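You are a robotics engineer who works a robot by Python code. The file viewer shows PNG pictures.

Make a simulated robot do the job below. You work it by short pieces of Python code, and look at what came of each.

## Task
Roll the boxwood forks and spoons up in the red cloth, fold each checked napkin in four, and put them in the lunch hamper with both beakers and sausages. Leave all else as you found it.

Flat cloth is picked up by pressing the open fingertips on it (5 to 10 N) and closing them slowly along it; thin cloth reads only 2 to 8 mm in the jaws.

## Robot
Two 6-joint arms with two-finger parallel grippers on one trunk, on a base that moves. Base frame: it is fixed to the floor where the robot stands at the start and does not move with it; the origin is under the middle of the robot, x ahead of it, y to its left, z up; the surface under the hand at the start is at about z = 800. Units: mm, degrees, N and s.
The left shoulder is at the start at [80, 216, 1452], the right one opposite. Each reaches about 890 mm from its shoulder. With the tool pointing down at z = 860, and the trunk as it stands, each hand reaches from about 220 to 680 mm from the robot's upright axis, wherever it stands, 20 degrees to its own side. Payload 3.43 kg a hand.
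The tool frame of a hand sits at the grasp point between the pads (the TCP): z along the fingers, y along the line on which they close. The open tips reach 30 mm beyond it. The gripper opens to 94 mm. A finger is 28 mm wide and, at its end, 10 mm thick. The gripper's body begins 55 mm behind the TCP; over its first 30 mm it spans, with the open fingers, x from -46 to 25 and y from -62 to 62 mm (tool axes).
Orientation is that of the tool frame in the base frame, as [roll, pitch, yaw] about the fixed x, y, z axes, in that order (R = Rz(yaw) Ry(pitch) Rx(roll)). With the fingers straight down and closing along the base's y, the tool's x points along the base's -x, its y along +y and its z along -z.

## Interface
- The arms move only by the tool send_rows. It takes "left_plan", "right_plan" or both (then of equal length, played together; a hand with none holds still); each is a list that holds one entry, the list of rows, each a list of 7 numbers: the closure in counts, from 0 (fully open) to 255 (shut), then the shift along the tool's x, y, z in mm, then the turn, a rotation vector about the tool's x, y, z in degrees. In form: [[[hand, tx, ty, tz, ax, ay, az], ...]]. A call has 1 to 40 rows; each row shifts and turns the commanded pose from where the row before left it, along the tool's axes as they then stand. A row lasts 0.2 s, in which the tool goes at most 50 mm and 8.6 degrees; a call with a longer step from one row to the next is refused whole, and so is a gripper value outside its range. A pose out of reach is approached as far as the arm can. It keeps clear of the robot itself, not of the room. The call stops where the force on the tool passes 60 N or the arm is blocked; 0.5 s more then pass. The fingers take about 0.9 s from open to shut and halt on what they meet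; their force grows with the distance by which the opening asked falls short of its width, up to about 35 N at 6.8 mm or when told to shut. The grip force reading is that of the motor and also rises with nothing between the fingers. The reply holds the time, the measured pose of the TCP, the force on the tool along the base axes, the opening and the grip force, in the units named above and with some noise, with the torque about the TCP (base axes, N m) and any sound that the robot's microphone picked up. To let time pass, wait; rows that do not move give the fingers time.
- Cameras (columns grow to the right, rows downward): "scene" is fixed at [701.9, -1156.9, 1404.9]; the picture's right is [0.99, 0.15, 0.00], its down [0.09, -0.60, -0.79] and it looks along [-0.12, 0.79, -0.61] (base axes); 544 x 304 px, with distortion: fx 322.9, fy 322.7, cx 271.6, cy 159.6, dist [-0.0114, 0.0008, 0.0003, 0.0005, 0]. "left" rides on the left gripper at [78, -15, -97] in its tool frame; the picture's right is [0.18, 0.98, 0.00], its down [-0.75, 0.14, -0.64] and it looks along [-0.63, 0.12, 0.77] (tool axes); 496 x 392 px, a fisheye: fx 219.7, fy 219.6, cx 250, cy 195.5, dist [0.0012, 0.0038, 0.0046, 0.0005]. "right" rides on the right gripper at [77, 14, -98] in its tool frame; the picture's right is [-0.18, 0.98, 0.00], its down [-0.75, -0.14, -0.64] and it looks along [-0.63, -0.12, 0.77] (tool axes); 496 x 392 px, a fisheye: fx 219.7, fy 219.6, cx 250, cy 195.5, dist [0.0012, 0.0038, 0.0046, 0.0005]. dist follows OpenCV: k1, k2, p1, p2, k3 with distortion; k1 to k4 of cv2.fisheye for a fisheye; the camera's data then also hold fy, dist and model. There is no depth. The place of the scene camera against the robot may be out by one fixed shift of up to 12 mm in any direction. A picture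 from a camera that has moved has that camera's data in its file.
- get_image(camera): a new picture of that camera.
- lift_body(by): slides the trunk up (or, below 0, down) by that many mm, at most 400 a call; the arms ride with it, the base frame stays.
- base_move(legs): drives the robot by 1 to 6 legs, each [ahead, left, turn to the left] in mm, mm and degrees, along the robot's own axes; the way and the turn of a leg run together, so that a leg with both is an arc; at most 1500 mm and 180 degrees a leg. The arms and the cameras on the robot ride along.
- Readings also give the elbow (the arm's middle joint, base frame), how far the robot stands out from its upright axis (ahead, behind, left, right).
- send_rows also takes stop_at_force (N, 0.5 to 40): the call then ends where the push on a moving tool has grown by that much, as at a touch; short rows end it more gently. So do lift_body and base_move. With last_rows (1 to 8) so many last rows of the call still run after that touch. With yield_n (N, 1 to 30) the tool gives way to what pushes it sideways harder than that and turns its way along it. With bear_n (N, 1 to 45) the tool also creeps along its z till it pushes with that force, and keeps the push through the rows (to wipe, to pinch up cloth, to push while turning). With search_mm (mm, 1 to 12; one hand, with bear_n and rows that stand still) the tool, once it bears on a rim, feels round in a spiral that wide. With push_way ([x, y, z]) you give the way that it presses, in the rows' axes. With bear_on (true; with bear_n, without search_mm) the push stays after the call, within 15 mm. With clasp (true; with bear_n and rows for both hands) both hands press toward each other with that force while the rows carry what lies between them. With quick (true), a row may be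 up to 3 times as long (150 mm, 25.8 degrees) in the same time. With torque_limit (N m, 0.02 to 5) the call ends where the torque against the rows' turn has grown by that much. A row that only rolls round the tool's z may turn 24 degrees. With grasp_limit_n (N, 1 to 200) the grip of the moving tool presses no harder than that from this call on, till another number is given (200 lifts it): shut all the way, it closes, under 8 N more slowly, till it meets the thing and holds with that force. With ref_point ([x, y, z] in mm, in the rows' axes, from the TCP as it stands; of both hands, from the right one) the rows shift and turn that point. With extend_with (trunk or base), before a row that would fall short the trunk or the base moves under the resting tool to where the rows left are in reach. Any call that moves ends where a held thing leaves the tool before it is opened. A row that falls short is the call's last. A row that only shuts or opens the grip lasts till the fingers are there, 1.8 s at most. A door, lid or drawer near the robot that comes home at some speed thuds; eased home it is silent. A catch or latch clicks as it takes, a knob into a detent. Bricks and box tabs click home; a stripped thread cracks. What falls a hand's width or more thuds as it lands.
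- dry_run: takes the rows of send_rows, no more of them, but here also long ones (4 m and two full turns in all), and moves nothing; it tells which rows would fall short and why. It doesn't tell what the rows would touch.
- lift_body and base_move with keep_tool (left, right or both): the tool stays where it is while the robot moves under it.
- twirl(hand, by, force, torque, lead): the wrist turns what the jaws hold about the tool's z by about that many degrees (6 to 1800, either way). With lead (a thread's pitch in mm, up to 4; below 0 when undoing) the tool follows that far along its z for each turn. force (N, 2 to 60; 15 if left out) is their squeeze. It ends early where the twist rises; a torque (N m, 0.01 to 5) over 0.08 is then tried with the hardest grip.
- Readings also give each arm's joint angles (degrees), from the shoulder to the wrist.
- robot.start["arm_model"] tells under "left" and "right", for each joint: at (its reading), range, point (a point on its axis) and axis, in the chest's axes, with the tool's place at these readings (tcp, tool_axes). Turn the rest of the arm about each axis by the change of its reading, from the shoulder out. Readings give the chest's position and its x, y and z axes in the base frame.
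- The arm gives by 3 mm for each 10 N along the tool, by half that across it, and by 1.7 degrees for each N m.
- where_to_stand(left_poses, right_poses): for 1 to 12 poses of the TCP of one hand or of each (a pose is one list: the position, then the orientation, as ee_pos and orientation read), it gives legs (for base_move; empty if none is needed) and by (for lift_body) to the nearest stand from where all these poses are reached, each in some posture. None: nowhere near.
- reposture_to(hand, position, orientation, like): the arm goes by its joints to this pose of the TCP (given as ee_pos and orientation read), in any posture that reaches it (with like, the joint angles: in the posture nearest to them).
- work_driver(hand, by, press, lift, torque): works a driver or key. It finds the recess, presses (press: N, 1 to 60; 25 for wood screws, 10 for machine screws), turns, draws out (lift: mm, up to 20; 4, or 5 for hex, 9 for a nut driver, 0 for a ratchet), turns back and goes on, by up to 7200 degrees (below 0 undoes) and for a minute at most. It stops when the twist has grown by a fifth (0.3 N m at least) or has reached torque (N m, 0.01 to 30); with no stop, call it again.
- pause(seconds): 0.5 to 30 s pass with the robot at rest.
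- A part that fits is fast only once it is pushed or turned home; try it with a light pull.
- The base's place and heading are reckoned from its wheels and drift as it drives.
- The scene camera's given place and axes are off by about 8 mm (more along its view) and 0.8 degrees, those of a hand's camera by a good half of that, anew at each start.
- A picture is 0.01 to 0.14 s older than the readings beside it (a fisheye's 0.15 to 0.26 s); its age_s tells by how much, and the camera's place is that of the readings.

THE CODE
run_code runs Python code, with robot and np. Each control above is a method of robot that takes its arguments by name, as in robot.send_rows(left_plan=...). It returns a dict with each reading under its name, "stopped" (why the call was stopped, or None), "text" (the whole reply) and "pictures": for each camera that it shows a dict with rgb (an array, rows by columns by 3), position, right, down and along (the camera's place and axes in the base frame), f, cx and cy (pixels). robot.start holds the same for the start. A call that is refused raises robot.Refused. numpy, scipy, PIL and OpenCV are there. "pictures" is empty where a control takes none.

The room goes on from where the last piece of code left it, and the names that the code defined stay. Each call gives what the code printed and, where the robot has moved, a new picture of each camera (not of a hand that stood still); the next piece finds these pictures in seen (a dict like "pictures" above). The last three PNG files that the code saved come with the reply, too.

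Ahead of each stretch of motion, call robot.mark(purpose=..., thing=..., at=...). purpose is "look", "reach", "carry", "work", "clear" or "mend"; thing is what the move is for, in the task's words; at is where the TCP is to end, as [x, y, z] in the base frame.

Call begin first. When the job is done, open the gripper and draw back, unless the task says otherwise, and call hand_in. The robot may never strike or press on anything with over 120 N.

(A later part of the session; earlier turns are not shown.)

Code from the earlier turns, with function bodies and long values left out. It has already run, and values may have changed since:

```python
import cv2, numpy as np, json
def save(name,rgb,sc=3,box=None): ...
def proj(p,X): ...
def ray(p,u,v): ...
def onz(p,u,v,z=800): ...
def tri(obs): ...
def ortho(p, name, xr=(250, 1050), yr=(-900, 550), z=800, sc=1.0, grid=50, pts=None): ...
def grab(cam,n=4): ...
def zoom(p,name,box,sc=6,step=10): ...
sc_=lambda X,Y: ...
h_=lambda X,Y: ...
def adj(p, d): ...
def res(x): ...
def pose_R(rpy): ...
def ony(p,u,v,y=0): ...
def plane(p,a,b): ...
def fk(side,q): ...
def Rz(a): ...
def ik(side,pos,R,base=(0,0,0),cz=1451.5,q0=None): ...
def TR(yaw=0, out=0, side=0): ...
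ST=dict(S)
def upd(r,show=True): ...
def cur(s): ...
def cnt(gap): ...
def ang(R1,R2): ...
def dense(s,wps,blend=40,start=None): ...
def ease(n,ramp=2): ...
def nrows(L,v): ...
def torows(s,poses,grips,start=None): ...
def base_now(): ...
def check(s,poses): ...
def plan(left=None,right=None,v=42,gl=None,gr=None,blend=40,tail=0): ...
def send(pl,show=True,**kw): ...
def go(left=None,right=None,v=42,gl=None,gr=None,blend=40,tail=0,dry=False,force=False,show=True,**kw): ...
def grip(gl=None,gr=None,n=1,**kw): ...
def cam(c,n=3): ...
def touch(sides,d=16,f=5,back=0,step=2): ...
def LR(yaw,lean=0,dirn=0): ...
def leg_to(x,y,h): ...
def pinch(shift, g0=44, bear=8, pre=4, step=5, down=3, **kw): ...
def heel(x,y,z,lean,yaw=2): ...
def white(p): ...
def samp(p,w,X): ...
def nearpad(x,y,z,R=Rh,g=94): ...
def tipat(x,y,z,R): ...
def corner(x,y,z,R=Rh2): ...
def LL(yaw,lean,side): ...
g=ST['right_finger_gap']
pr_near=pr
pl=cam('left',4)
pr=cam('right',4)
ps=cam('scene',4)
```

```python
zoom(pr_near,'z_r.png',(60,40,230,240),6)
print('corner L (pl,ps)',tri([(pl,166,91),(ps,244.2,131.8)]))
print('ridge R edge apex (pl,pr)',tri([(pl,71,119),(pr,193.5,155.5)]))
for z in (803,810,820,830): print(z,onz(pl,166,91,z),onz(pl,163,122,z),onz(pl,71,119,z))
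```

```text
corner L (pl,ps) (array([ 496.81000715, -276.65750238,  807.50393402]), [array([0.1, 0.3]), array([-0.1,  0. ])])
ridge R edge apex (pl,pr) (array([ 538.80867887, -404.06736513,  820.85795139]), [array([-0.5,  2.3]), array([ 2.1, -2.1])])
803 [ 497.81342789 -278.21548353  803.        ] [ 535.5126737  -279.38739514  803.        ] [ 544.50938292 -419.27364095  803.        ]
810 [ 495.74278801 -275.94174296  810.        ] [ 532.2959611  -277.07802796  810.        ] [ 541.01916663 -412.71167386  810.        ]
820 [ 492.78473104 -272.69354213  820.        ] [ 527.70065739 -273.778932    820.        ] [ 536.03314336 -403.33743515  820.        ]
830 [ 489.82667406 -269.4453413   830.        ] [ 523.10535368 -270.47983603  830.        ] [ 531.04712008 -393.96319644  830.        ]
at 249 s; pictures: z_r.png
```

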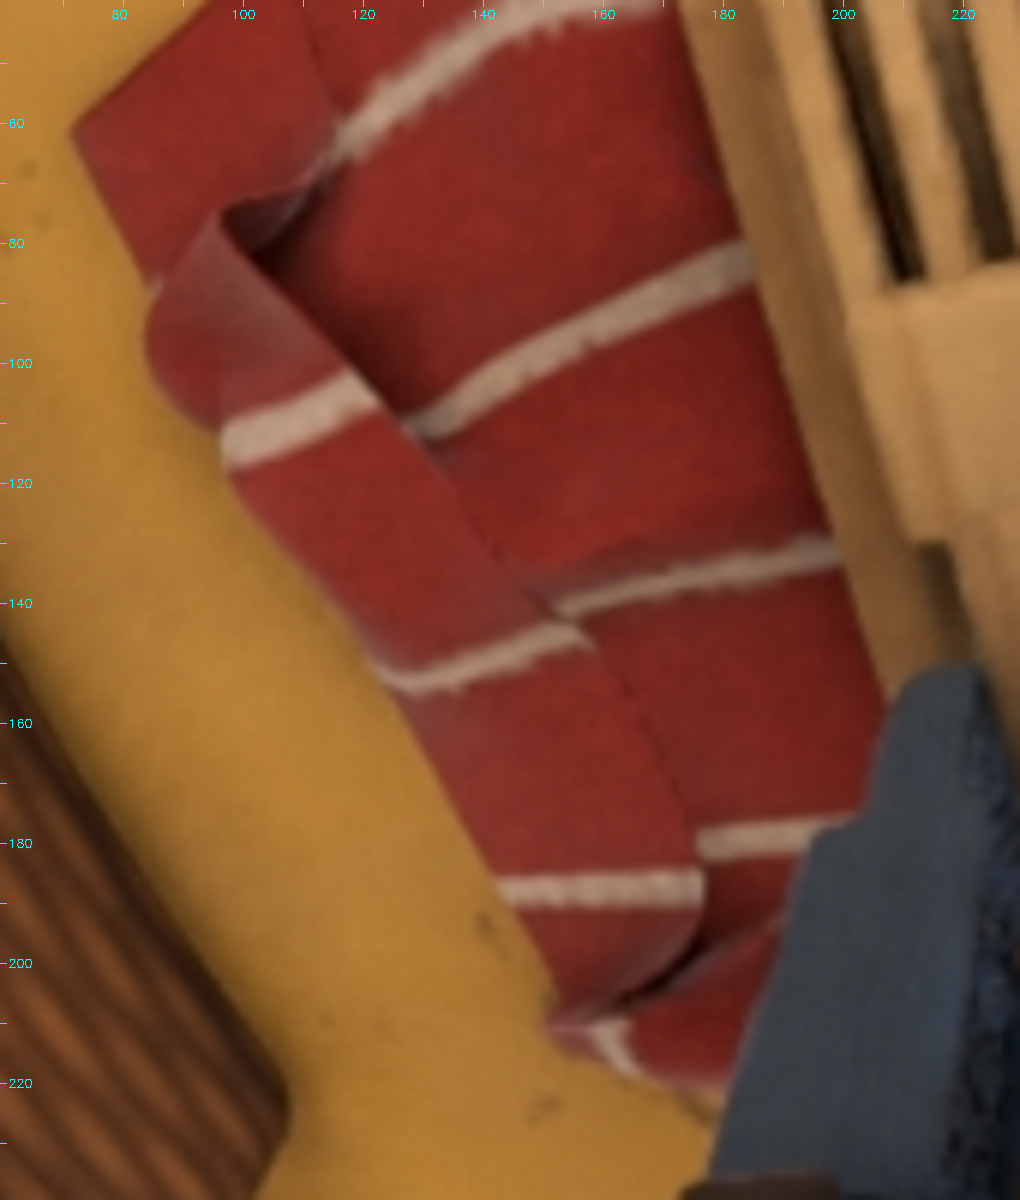

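```python
print('R apex',tri([(pl,71,119),(pr_near,96,75.5)]))
print('R stripe4 edge',tri([(pl,89.5,112),(pr_near,121,104)]))
print('stripe3 edge',tri([(pl,126,101),(pr_near,155,144)]))
print('stripe2 edge',tri([(pl,161,101),(pr_near,176.5,187)]))
print('L stripe1 edge',tri([(pl,163.5,122.5),(pr_near,160,211)]))
print('R corner fold',tri([(pl,73,136.5),(pr_near,72,62),(pr,161,151.5)]))
print('nearL corner',tri([(pr,425,177),(ps,202.5,115.7)]))
print('nearL tab',tri([(pr,410.5,179.5),(ps,208.5,120.2)]))
print('near s1',tri([(pr,419,160.5),(ps,201,120.5)]),'s2',tri([(pr,405,128),(ps,197.5,130.5)]),'s3',tri([(pr,390.5,97),(ps,196,137)]),'s4',tri([(pr,372,61),(ps,192,144)]),'s5',tri([(pr,354,13),(ps,183.5,155)]))
```

```text
R apex (array([ 534.59525489, -398.69291922,  826.34865644]), [array([-0.5,  1.2]), array([ 2.2, -0.3])])
R stripe4 edge (array([ 525.95398982, -371.16074132,  820.42024461]), [array([-0.4,  1. ]), array([ 1.5, -0.3])])
stripe3 edge (array([ 515.68228548, -327.02918408,  806.27325816]), [array([-0.7,  2. ]), array([ 2.7, -0.5])])
stripe2 edge (array([ 509.86491045, -281.61294103,  809.14636818]), [array([-0.6,  1.6]), array([ 1.9, -0.4])])
L stripe1 edge (array([ 525.78264815, -270.81979072,  828.76809781]), [array([-0.5,  1.4]), array([ 1.5, -0.4])])
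R corner fold (array([ 576.8535519 , -425.01139387,  799.94791594]), [array([0. , 2.1]), array([ 0.4, -4.3]), array([2.9, 0.8])])
nearL corner (array([ 327.94704482, -186.28465449,  804.405277  ]), [array([ 1.3, -1.7]), array([ 0.9, -0.2])])
nearL tab (array([ 342.00095099, -168.20543609,  777.63539285]), [array([ 1. , -2.3]), array([ 1. , -0.5])])
near s1 (array([ 334.63764391, -225.99717467,  807.67205185]), [array([ 1.1, -1.1]), array([ 0.6, -0. ])]) s2 (array([ 337.30150227, -276.23475586,  797.91977039]), [array([ 1.3, -1.1]), array([0.6, 0.1])]) s3 (array([ 347.94059586, -327.9692115 ,  806.85475587]), [array([-0.3,  0.3]), array([-0.2, -0. ])]) s4 (array([ 351.14651919, -373.10782525,  810.51883317]), [array([-0.,  0.]), array([-0., -0.])]) s5 (array([ 337.80854618, -417.68094868,  799.19537342]), [array([-0.1,  0.1]), array([-0.1, -0. ])])
at 249 s; pictures: none, as the robot has not moved
```

```python
print(np.round(TR(3,10,'left') if False else TR(3,10,1),2) if True else '')
try:
    print(np.round(LL(3,10,'left'),2))
except Exception as e: print('LL',e)
print(np.round(LR(3,10,-87),2))
```

```text
[[-0.98 -0.05  0.17]
 [-0.05  1.    0.03]
 [-0.17  0.02 -0.98]]
LL could not convert string to float: 'left'
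[[-1.   -0.05  0.01]
 [-0.05  0.98 -0.17]
 [-0.   -0.17 -0.98]]
at 249 s; pictures: none, as the robot has not moved
```

```python
RL=LR(3,10,-87); RR=LR(3,10,93)
print(tipat(520,-268,845,RL))
robot.mark(purpose='reach',thing='red cloth',at=[520,-263,875])
r=go(left=[tipat(512,-225,885,RL),tipat(520,-267,848,RL)],right=[tipat(530,-405,872,LR(25,8,93)),tipat(546,-396,848,RR)],v=28,gl=cnt(32),gr=cnt(44),blend=20)
pl=cam('left',4); pr=cam('right',4)
zoom(pl,'z_l.png',(140,20,380,220),5)
zoom(pr,'z_r.png',(120,20,360,220),5)
```

```text
(array([ 519.7273587 , -262.79769403,  874.54423259]), array([[-9.98629535e-01, -5.15408555e-02,  9.08804343e-03],
       [-5.23359562e-02,  9.83458108e-01, -1.73410199e-01],
       [-4.45000411e-17, -1.73648178e-01, -9.84807753e-01]]))
t 252.4 stopped None
  left [519.8, -261.7, 877.6] [-170.0, 0.1, -176.8] F [0.6, 0.9, 1.3] gap 32.0 0.2
  right [546.6, -401.0, 877.8] [170.0, 0.3, -176.9] F [-0.7, -2.7, 0.8] gap 44.2 0.2
  > left joints allow a turn about the tool's z of: [190.0, -150.0]
  > right joints allow a turn about the tool's z of: [160.0, -180.0]
at 252 s; pictures: scene, right, left, z_l.png, z_r.png
```

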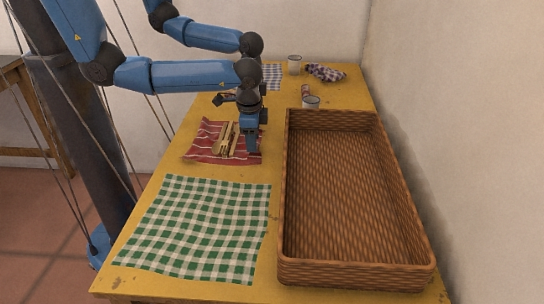

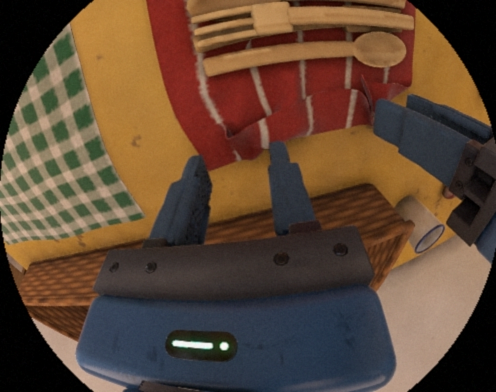

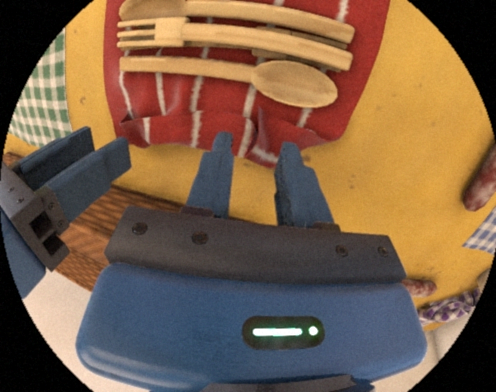

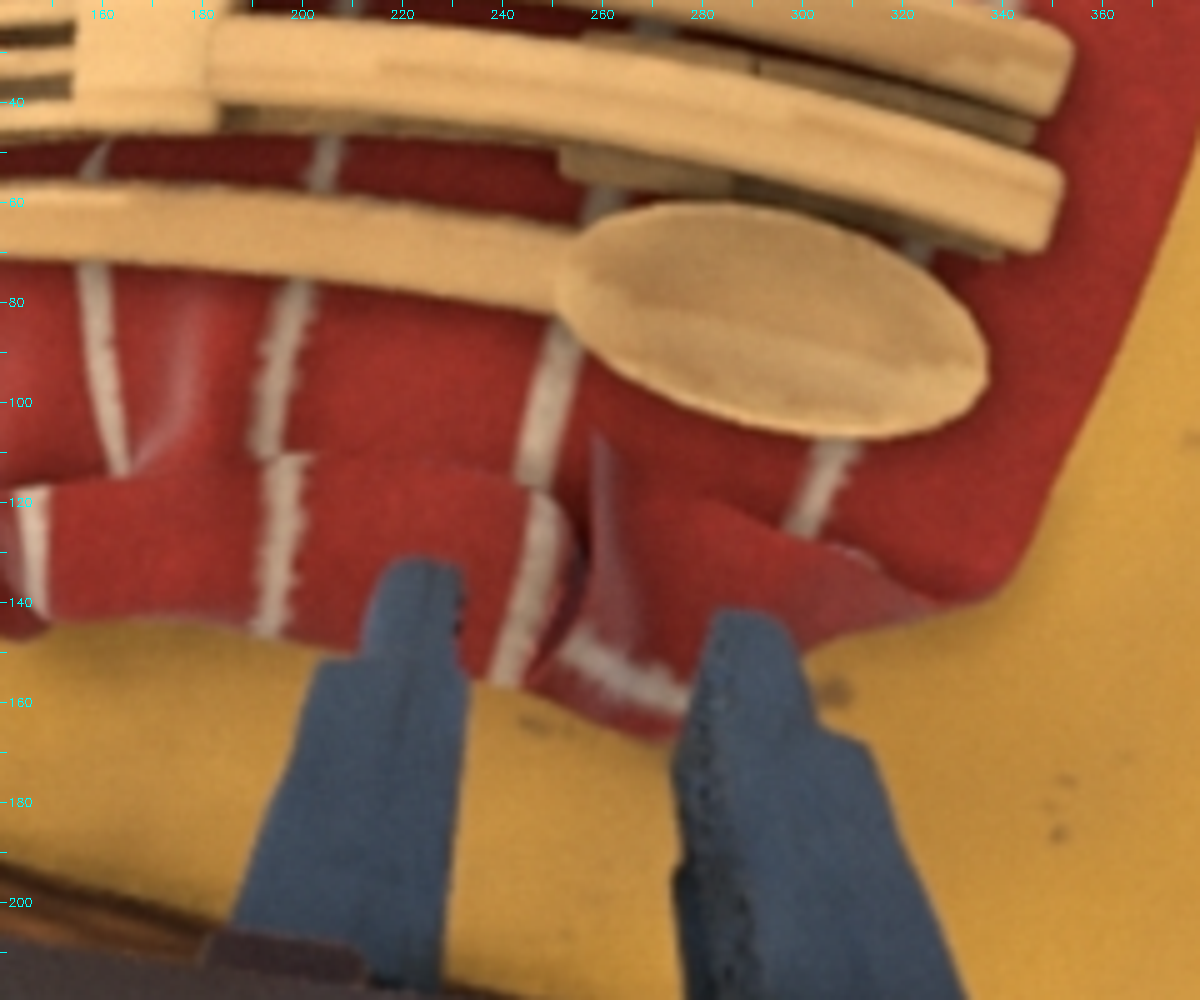

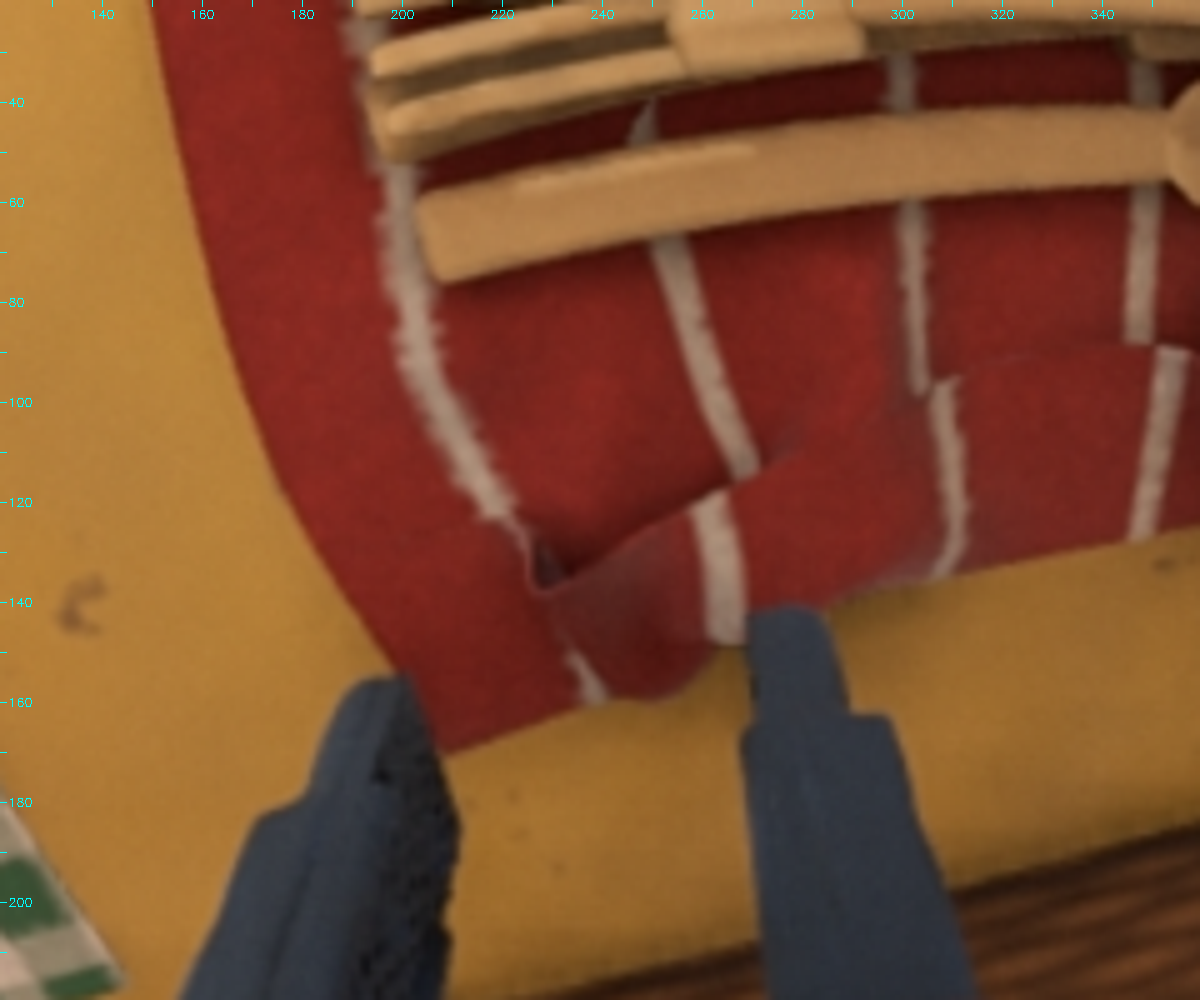

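```python
robot.mark(purpose='reach',thing='red cloth',at=[515,-263,840])
r=go(left=[tipat(515,-269,810,RL)],right=[tipat(543,-396,809,RR)],v=16,tail=1)
r=grip(gl=255,gr=255,grasp_limit_n=200)
pl=cam('left',3); pr=cam('right',3)
zoom(pl,'z_l.png',(140,20,380,220),4)
zoom(pr,'z_r.png',(120,20,360,220),4)
```

```text
t 253.8 stopped None
  left [515.0, -264.7, 839.7] [-169.9, 0.1, -177.4] F [1.4, 0.1, 1.7] gap 32.0 0.0
  right [542.6, -401.6, 838.4] [170.1, -0.2, -177.2] F [-0.5, -1.9, 1.6] gap 44.2 0.0
  > left joints allow a turn about the tool's z of: [190.0, -150.0]
  > right joints allow a turn about the tool's z of: [160.0, -180.0]
t 255.4 stopped None
  left [515.5, -266.1, 839.9] [-169.6, 0.2, -177.4] F [1.5, -3.9, 1.4] gap 2.2 35.2
  right [543.0, -400.2, 839.1] [169.8, -0.3, -177.3] F [-1.1, 3.0, 0.4] gap 1.9 34.9
  > left joints allow a turn about the tool's z of: [190.0, -150.0]
  > right joints allow a turn about the tool's z of: [160.0, -180.0]
at 255 s; pictures: scene, right, left, z_l.png, z_r.png
```

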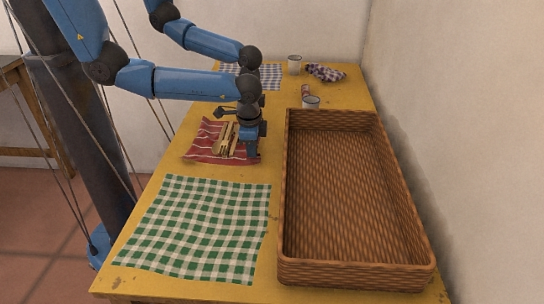

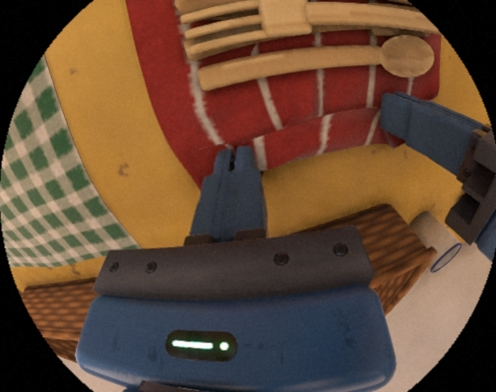

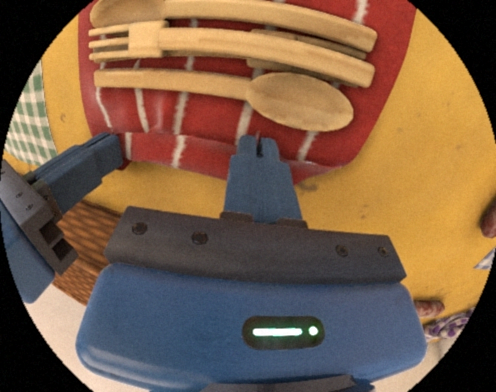

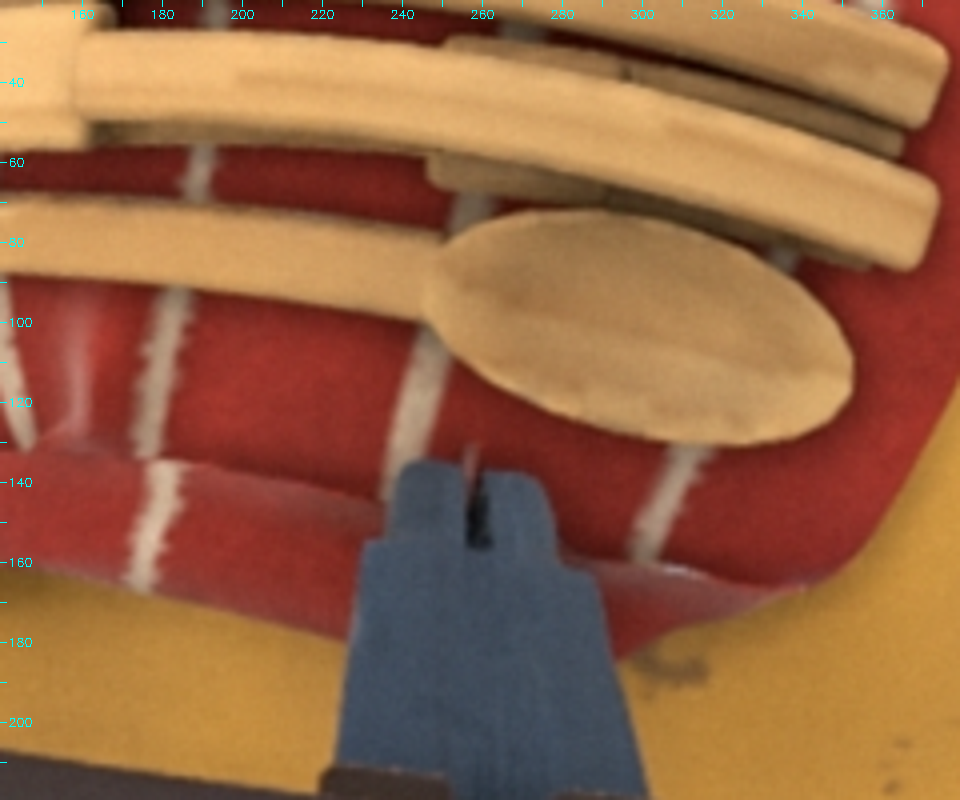

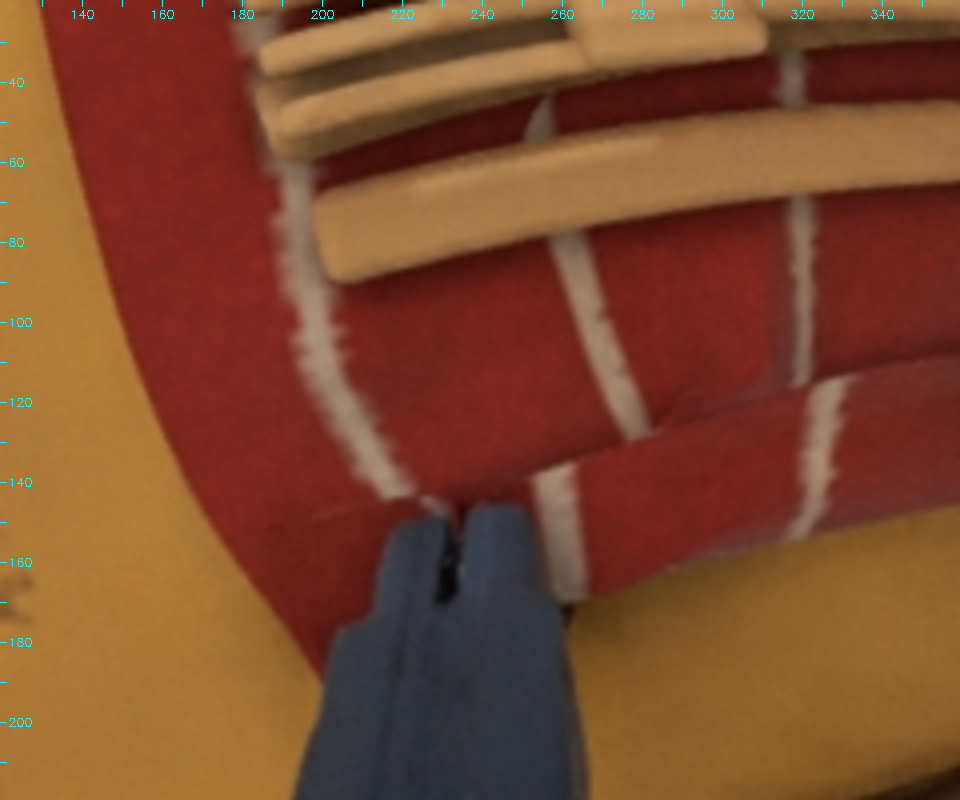

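```python
robot.mark(purpose='work',thing='red cloth',at=[394,-252,846])
L=[tipat(508,-268,838,RL),tipat(470,-262,852,RL),tipat(425,-258,846,RL),tipat(400,-257,828,RL),tipat(395,-257,816,RL)]
R=[tipat(528,-390,840,RR),tipat(480,-385,854,RR),tipat(422,-381,848,RR),tipat(391,-380,828,RR),tipat(385,-380,816,RR)]
r=go(left=L,right=R,v=17,blend=20,tail=1)
pl=cam('left',3); pr=cam('right',3); ps=cam('scene',6)
zoom(ps,'z_s.png',(165,95,285,175),9)
```

```text
t 258.8 stopped None
  left [393.3, -251.8, 845.8] [-169.7, -0.1, -177.0] F [-0.2, -5.5, 3.0] gap 2.2 35.0
  right [386.5, -385.5, 845.1] [170.1, 0.3, -177.0] F [0.4, 3.1, 2.3] gap 1.9 35.0
  > left joints allow a turn about the tool's z of: [200.0, -140.0]
  > right joints allow a turn about the tool's z of: [150.0, -190.0]
at 259 s; pictures: scene, right, left, z_s.png
```

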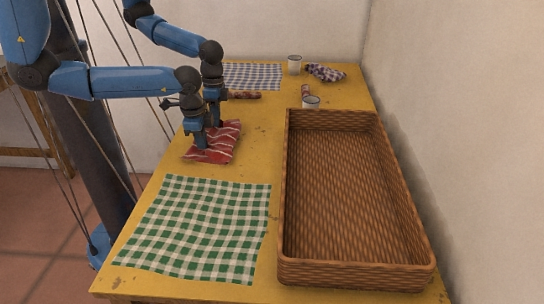

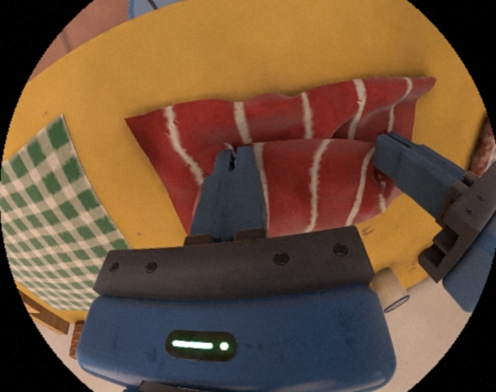

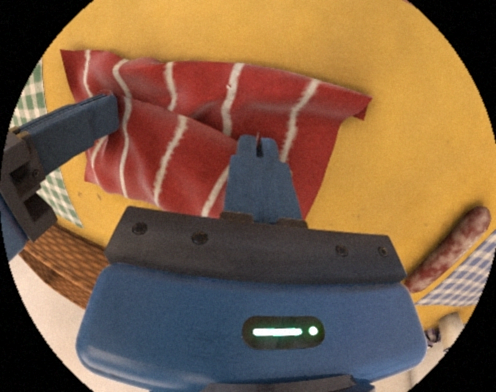

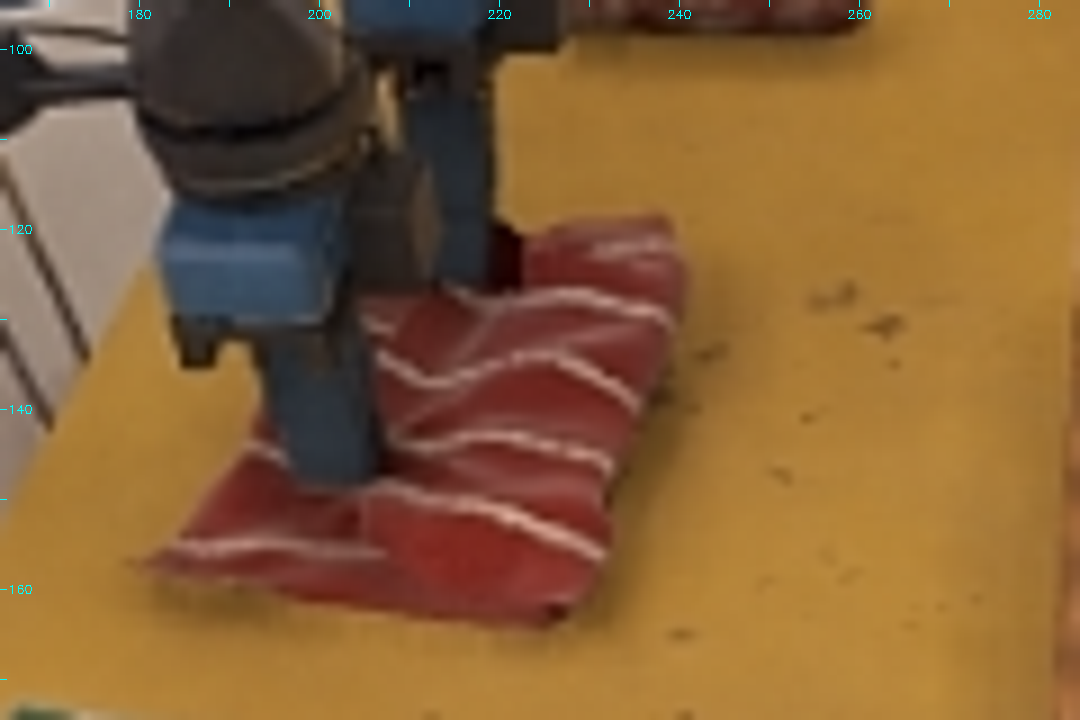

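```python
robot.mark(purpose='work',thing='red cloth',at=[466,-253,834])
r=go(left=[tipat(401,-259,805,RL)],right=[tipat(395,-378,805,RR)],v=8,tail=1)
r=go(left=[tipat(466,-259,805,RL)],right=[tipat(464,-378,805,RR)],v=8,bear_n=4)
pl=cam('left',3); pr=cam('right',3); ps=cam('scene',6)
zoom(ps,'z_s.png',(165,95,285,175),9)
ortho(pl,'o_l.png',(300,560),(-480,-160),803,3,20)
```

```text
t 260.0 stopped None
  left [400.4, -253.0, 842.4] [-170.1, 0.2, -177.0] F [-6.5, -0.7, 23.8] gap 2.2 34.8
  right [392.3, -384.0, 836.7] [170.3, 0.2, -176.8] F [-2.9, 0.1, 9.0] gap 1.9 34.7
  > left joints allow a turn about the tool's z of: [200.0, -140.0]
  > right joints allow a turn about the tool's z of: [150.0, -190.0]
t 263.0 stopped None
  left [466.4, -251.2, 843.3] [-170.1, -0.1, -177.0] F [-2.0, -2.0, 4.5] gap 2.2 34.5
  right [466.2, -383.8, 837.0] [169.8, -0.2, -176.9] F [-1.5, -0.5, 5.1] gap 1.9 34.8
  > left joints allow a turn about the tool's z of: [190.0, -150.0]
  > right joints allow a turn about the tool's z of: [150.0, -180.0]
at 263 s; pictures: scene, right, left, z_s.png, o_l.png
```

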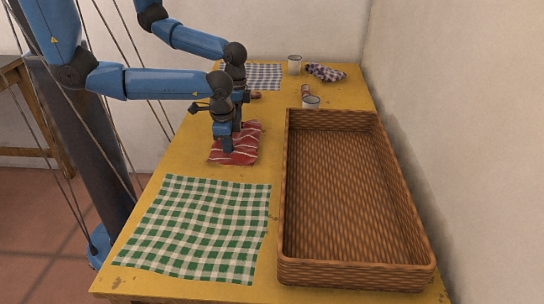

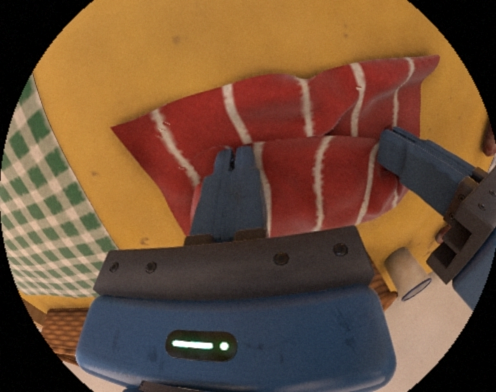

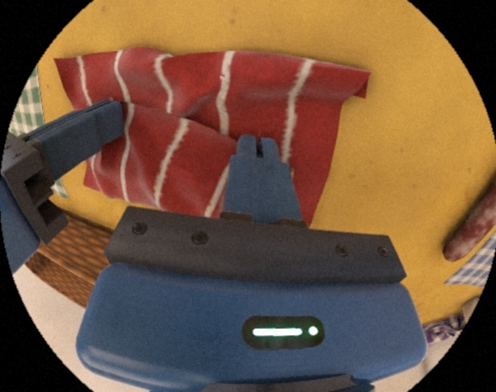

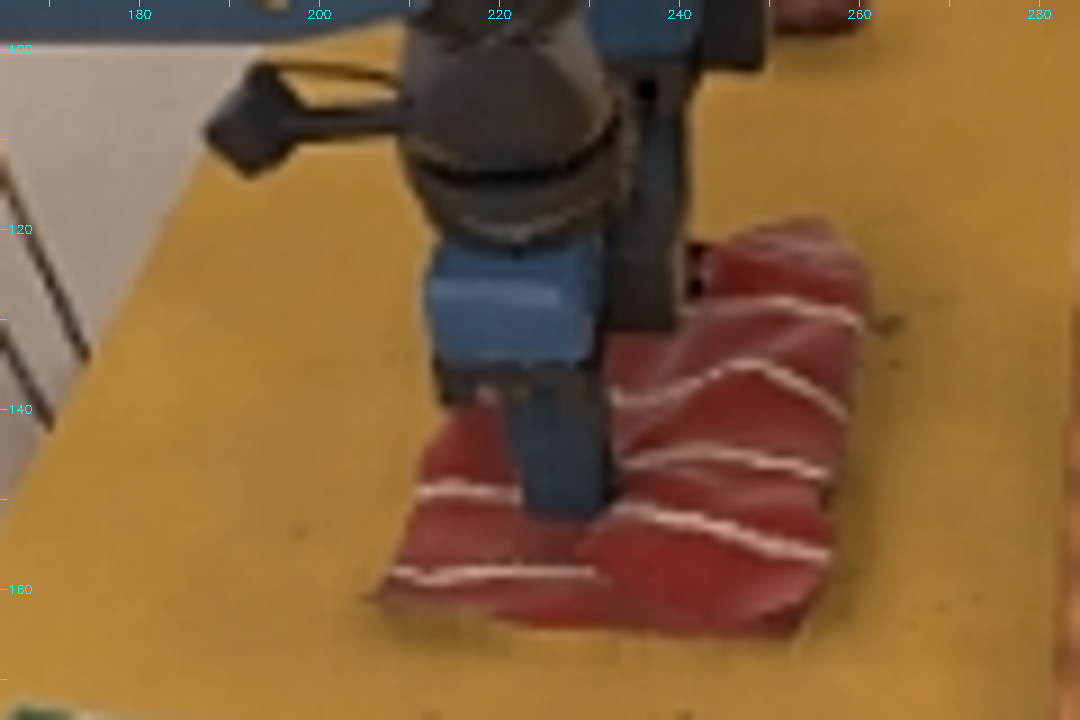

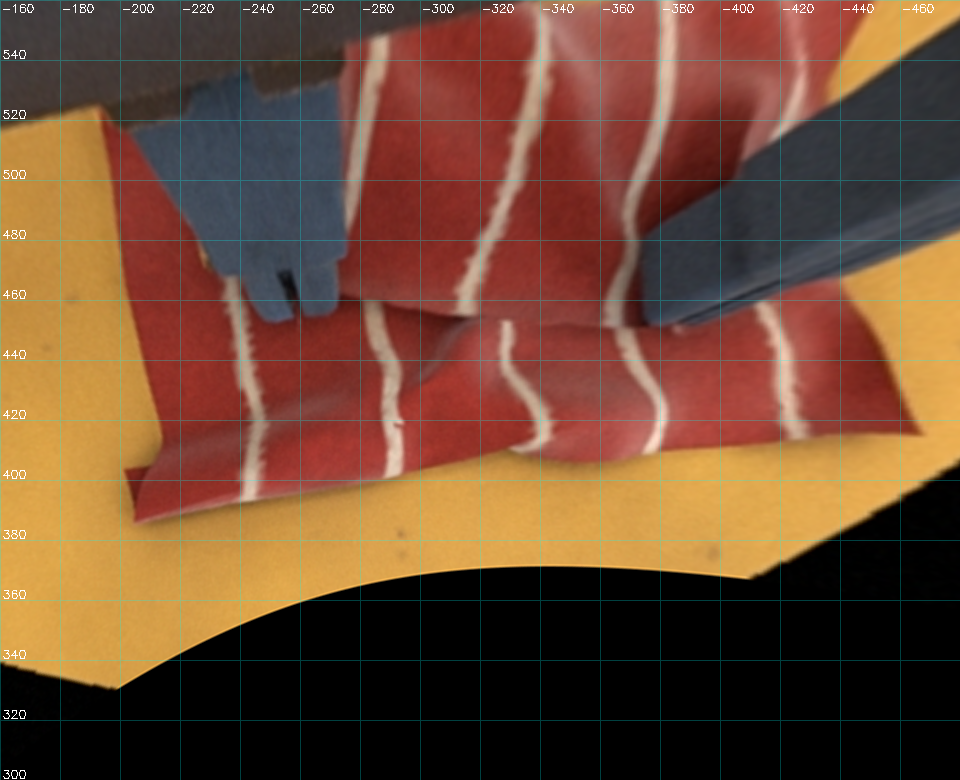

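```python
robot.mark(purpose='clear',thing='red cloth',at=[440,-235,895])
r=go(left=[tipat(462,-259,817,RL)],right=[tipat(462,-378,810,RR)],v=6)
r=grip(gl=cnt(24),gr=cnt(24))
r=go(left=[tipat(452,-256,840,RL),(np.array([445,-228,905.]),TR(3))],right=[tipat(452,-380,836,RR),(np.array([455,-425,905.]),TR(3))],v=25,blend=15,gl=cnt(30),gr=cnt(30))
pl=cam('left',4); pr=cam('right',4); ps=cam('scene',6)
zoom(ps,'z_s.png',(180,100,280,175),10)
ortho(pl,'o_l.png',(340,600),(-480,-160),808,3,20)
ortho(pr,'o_r.png',(340,600),(-480,-160),808,3,20)
```

```text
t 264.0 stopped None
  left [462.6, -253.3, 845.1] [-170.3, -0.1, -177.0] F [1.8, 0.0, 1.4] gap 2.2 35.0
  right [462.7, -384.0, 837.5] [170.0, -0.2, -176.9] F [0.1, -1.8, 1.2] gap 1.9 35.4
  > left joints allow a turn about the tool's z of: [190.0, -140.0]
  > right joints allow a turn about the tool's z of: [150.0, -190.0]
t 264.8 stopped None
  left [462.6, -253.4, 845.1] [-170.3, -0.1, -177.0] F [2.2, 0.6, 1.3] gap 24.0 0.0
  right [462.6, -384.2, 837.3] [170.0, -0.3, -176.9] F [-0.2, -2.5, 0.8] gap 23.7 0.1
  > left joints allow a turn about the tool's z of: [190.0, -140.0]
  > right joints allow a turn about the tool's z of: [150.0, -190.0]
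t 266.5 stopped None
  left [445.1, -227.5, 904.9] [-179.7, -0.2, -176.9] F [2.0, -0.9, -0.6] gap 30.1 0.0
  right [454.4, -424.8, 905.6] [-179.8, 0.3, -177.4] F [0.0, -3.4, -0.4] gap 29.8 0.1
  > left joints allow a turn about the tool's z of: [200.0, -140.0]
  > right joints allow a turn about the tool's z of: [150.0, -190.0]
at 267 s; pictures: scene, right, left, z_s.png, o_l.png, o_r.png
```

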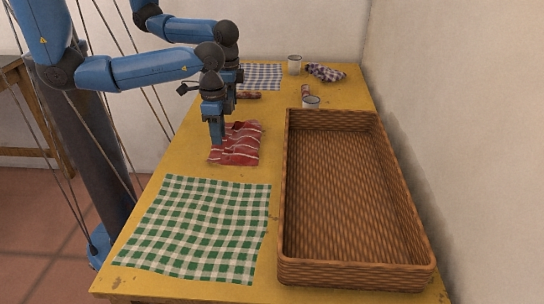

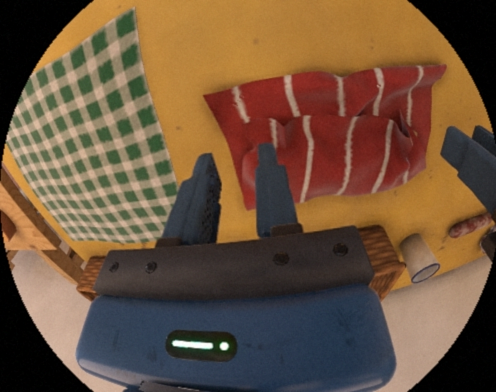

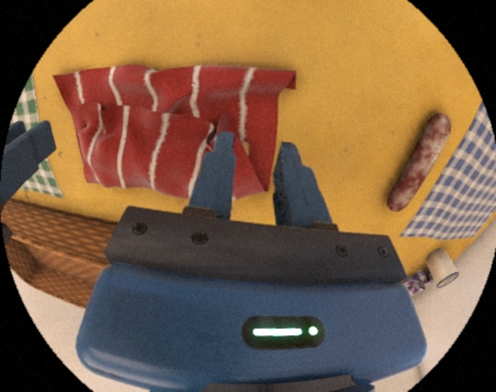

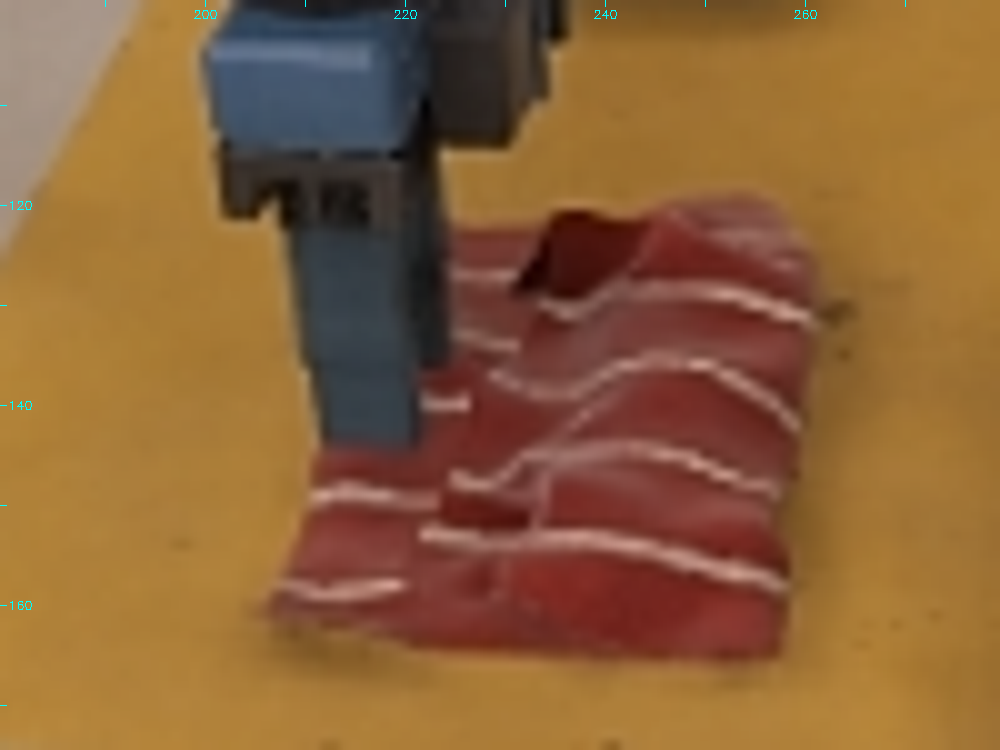

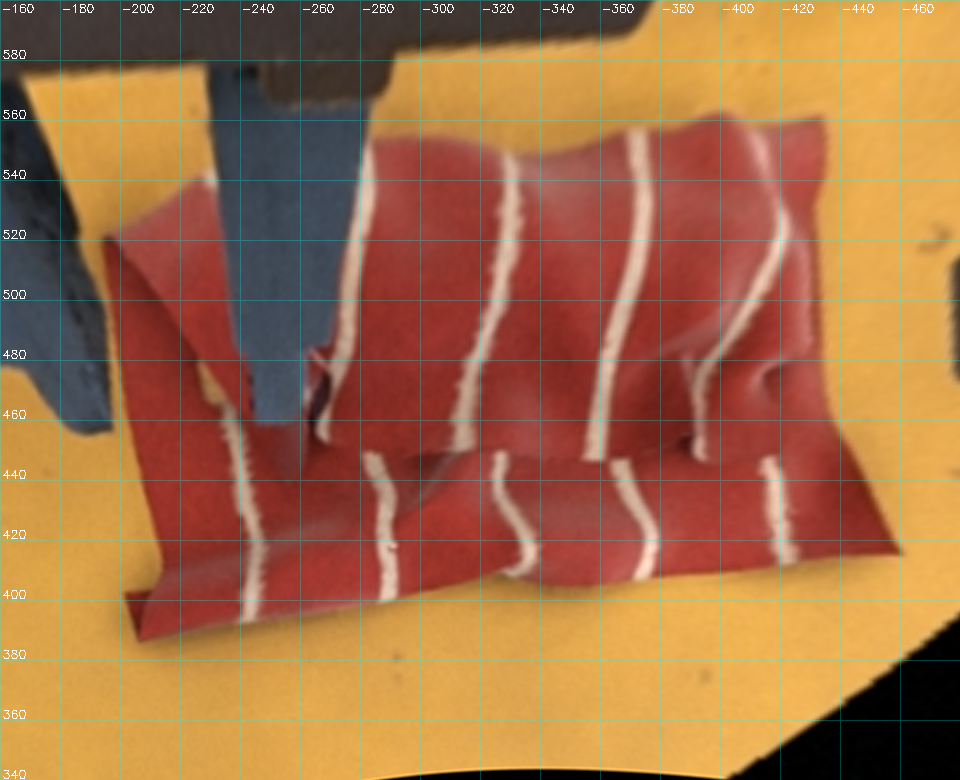

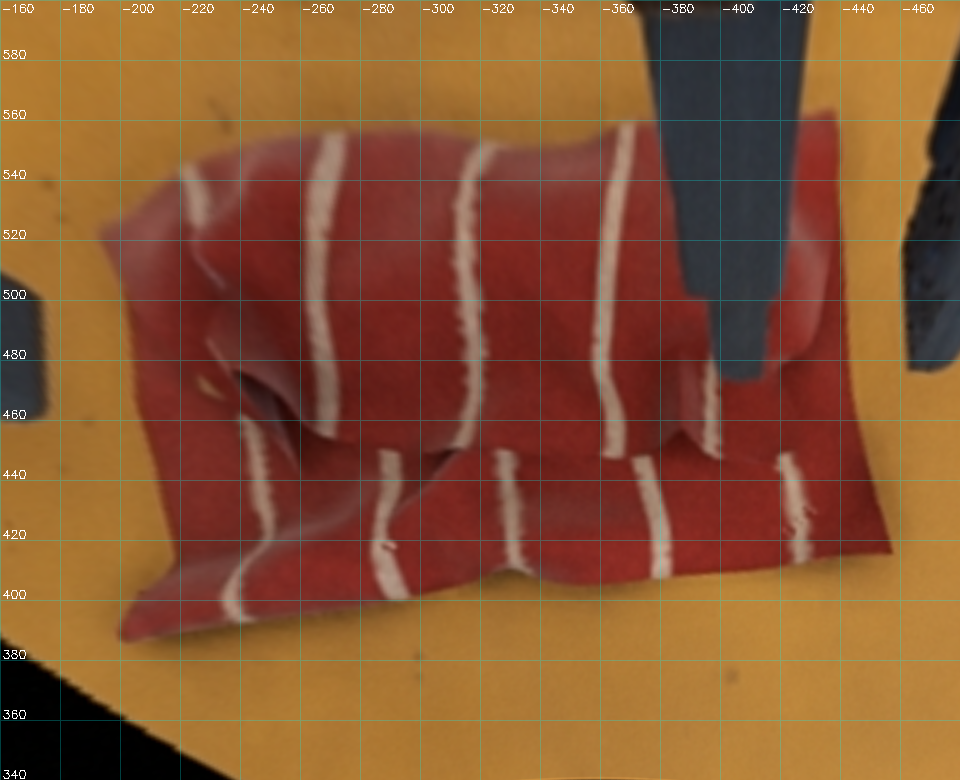

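```python
def otri(pa,xa,ya,pb,xb,yb,z):
    ua=proj(pa,np.array([xa,ya,z])); ub=proj(pb,np.array([xb,yb,z]))
    ua=np.ravel(ua); ub=np.ravel(ub)
    X,e=tri([(pa,ua[0],ua[1]),(pb,ub[0],ub[1])]); return np.round(X,1),np.round(np.abs(e).max(),1)
for nm,a,b in [('Lend',(387,-205),(386,-200)),('s1',(393,-243),(393,-239)),('s2',(400,-289),(400,-293)),('s3',(409,-333),(410,-334)),('s4',(407,-375),(407,-380)),('s5',(412,-422),(412,-426)),('Rend',(415,-461),(416,-457)),('s1 kink',(420,-245),(420,-249)),('s2 mark',(418,-292),(418,-289)),('flap s3',(450,-314),(450,-314)),('flap s4',(447,-358),(447,-365)),('farR',(561,-434),(563,-438)),('farL',(521,-195),(522,-193))]:
    print(nm,otri(pl,*a,pr,*b,808))
zoom(pl,'z_l.png',(40,40,320,220),4)
zoom(pr,'z_r.png',(190,40,470,220),4)
```

```text
Lend (array([ 386.1, -206.4,  814.1]), np.float64(0.5))
s1 (array([ 392.5, -243.1,  812.9]), np.float64(0.1))
s2 (array([ 400.7, -290. ,  802.9]), np.float64(0.0))
s3 (array([ 409.7, -333.6,  806.7]), np.float64(0.5))
s4 (array([ 408.1, -379.1,  801.6]), np.float64(0.1))
s5 (array([ 413. , -426.5,  802.9]), np.float64(0.0))
Rend (array([ 414.4, -455.8,  813. ]), np.float64(0.5))
s1 kink (array([ 421.2, -244.9,  802.9]), np.float64(0.0))
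s2 mark (array([ 417.2, -291.2,  811.7]), np.float64(0.0))
flap s3 (array([ 450., -314.,  808.]), np.float64(0.0))
flap s4 (array([ 450.5, -363. ,  798.9]), np.float64(0.1))
farR (array([ 566.3, -438.6,  803.6]), np.float64(0.5))
farL (array([ 519.9, -195.5,  810.1]), np.float64(0.4))
at 267 s; pictures: z_l.png, z_r.png
```

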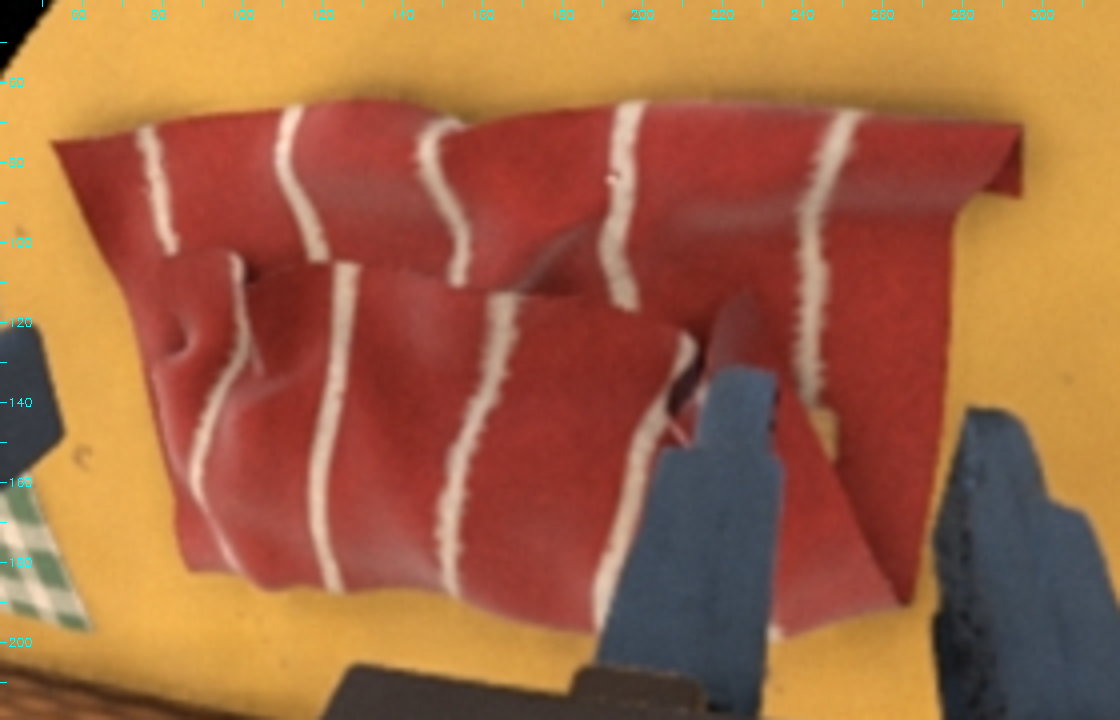

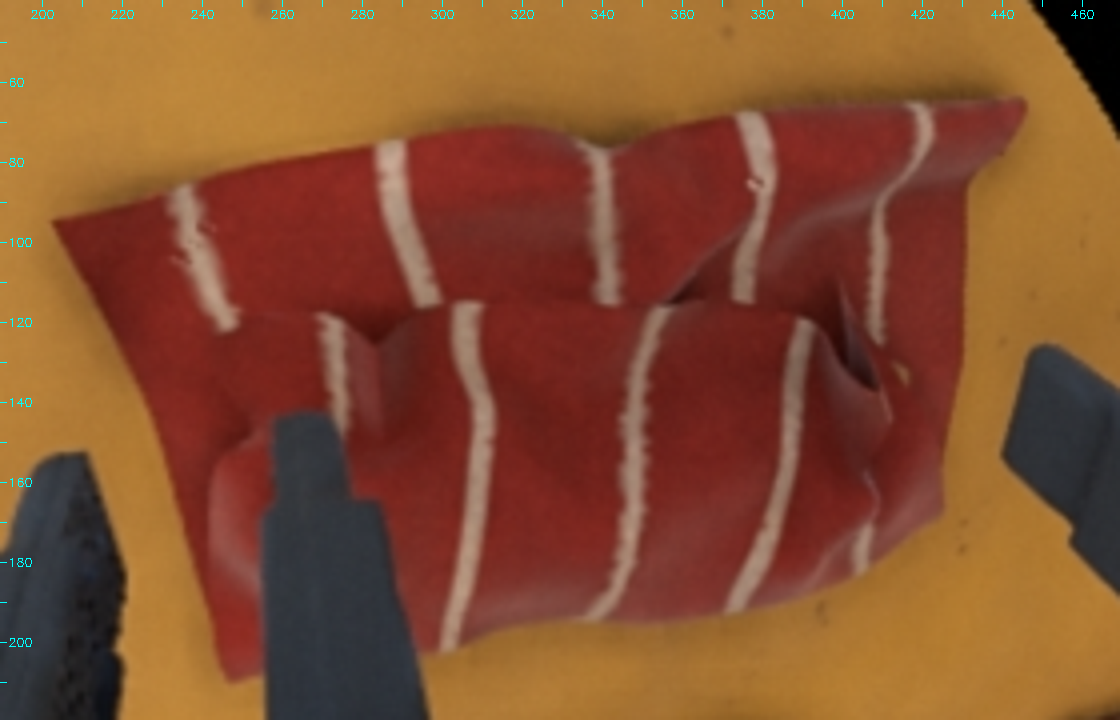

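```python
RL=TR(-84); RR=TR(96)
robot.mark(purpose='reach',thing='red cloth',at=[400,-226,836])
r=go(left=[(np.array([415,-222,890.]),TR(-55)),tipat(400,-225,835,RL)],right=[(np.array([430,-437,890.]),TR(67)),tipat(417,-438,835,RR)],v=30,blend=20,gl=cnt(42),gr=cnt(36))
pl=cam('left',3); pr=cam('right',3)
zoom(pl,'z_l.png',(120,20,400,260),4)
zoom(pr,'z_r.png',(100,20,380,260),4)
```

```text
t 270.7 stopped None
  left [400.1, -224.9, 865.1] [179.7, -0.4, 96.1] F [2.0, -0.6, 2.2] gap 42.2 0.1
  right [417.2, -438.1, 864.8] [179.6, -0.2, -83.7] F [-0.5, -3.7, 1.5] gap 35.8 0.1
  > left joints allow a turn about the tool's z of: [110.0, -220.0]
  > right joints allow a turn about the tool's z of: [240.0, -90.0]
at 271 s; pictures: scene, right, left, z_l.png, z_r.png
```

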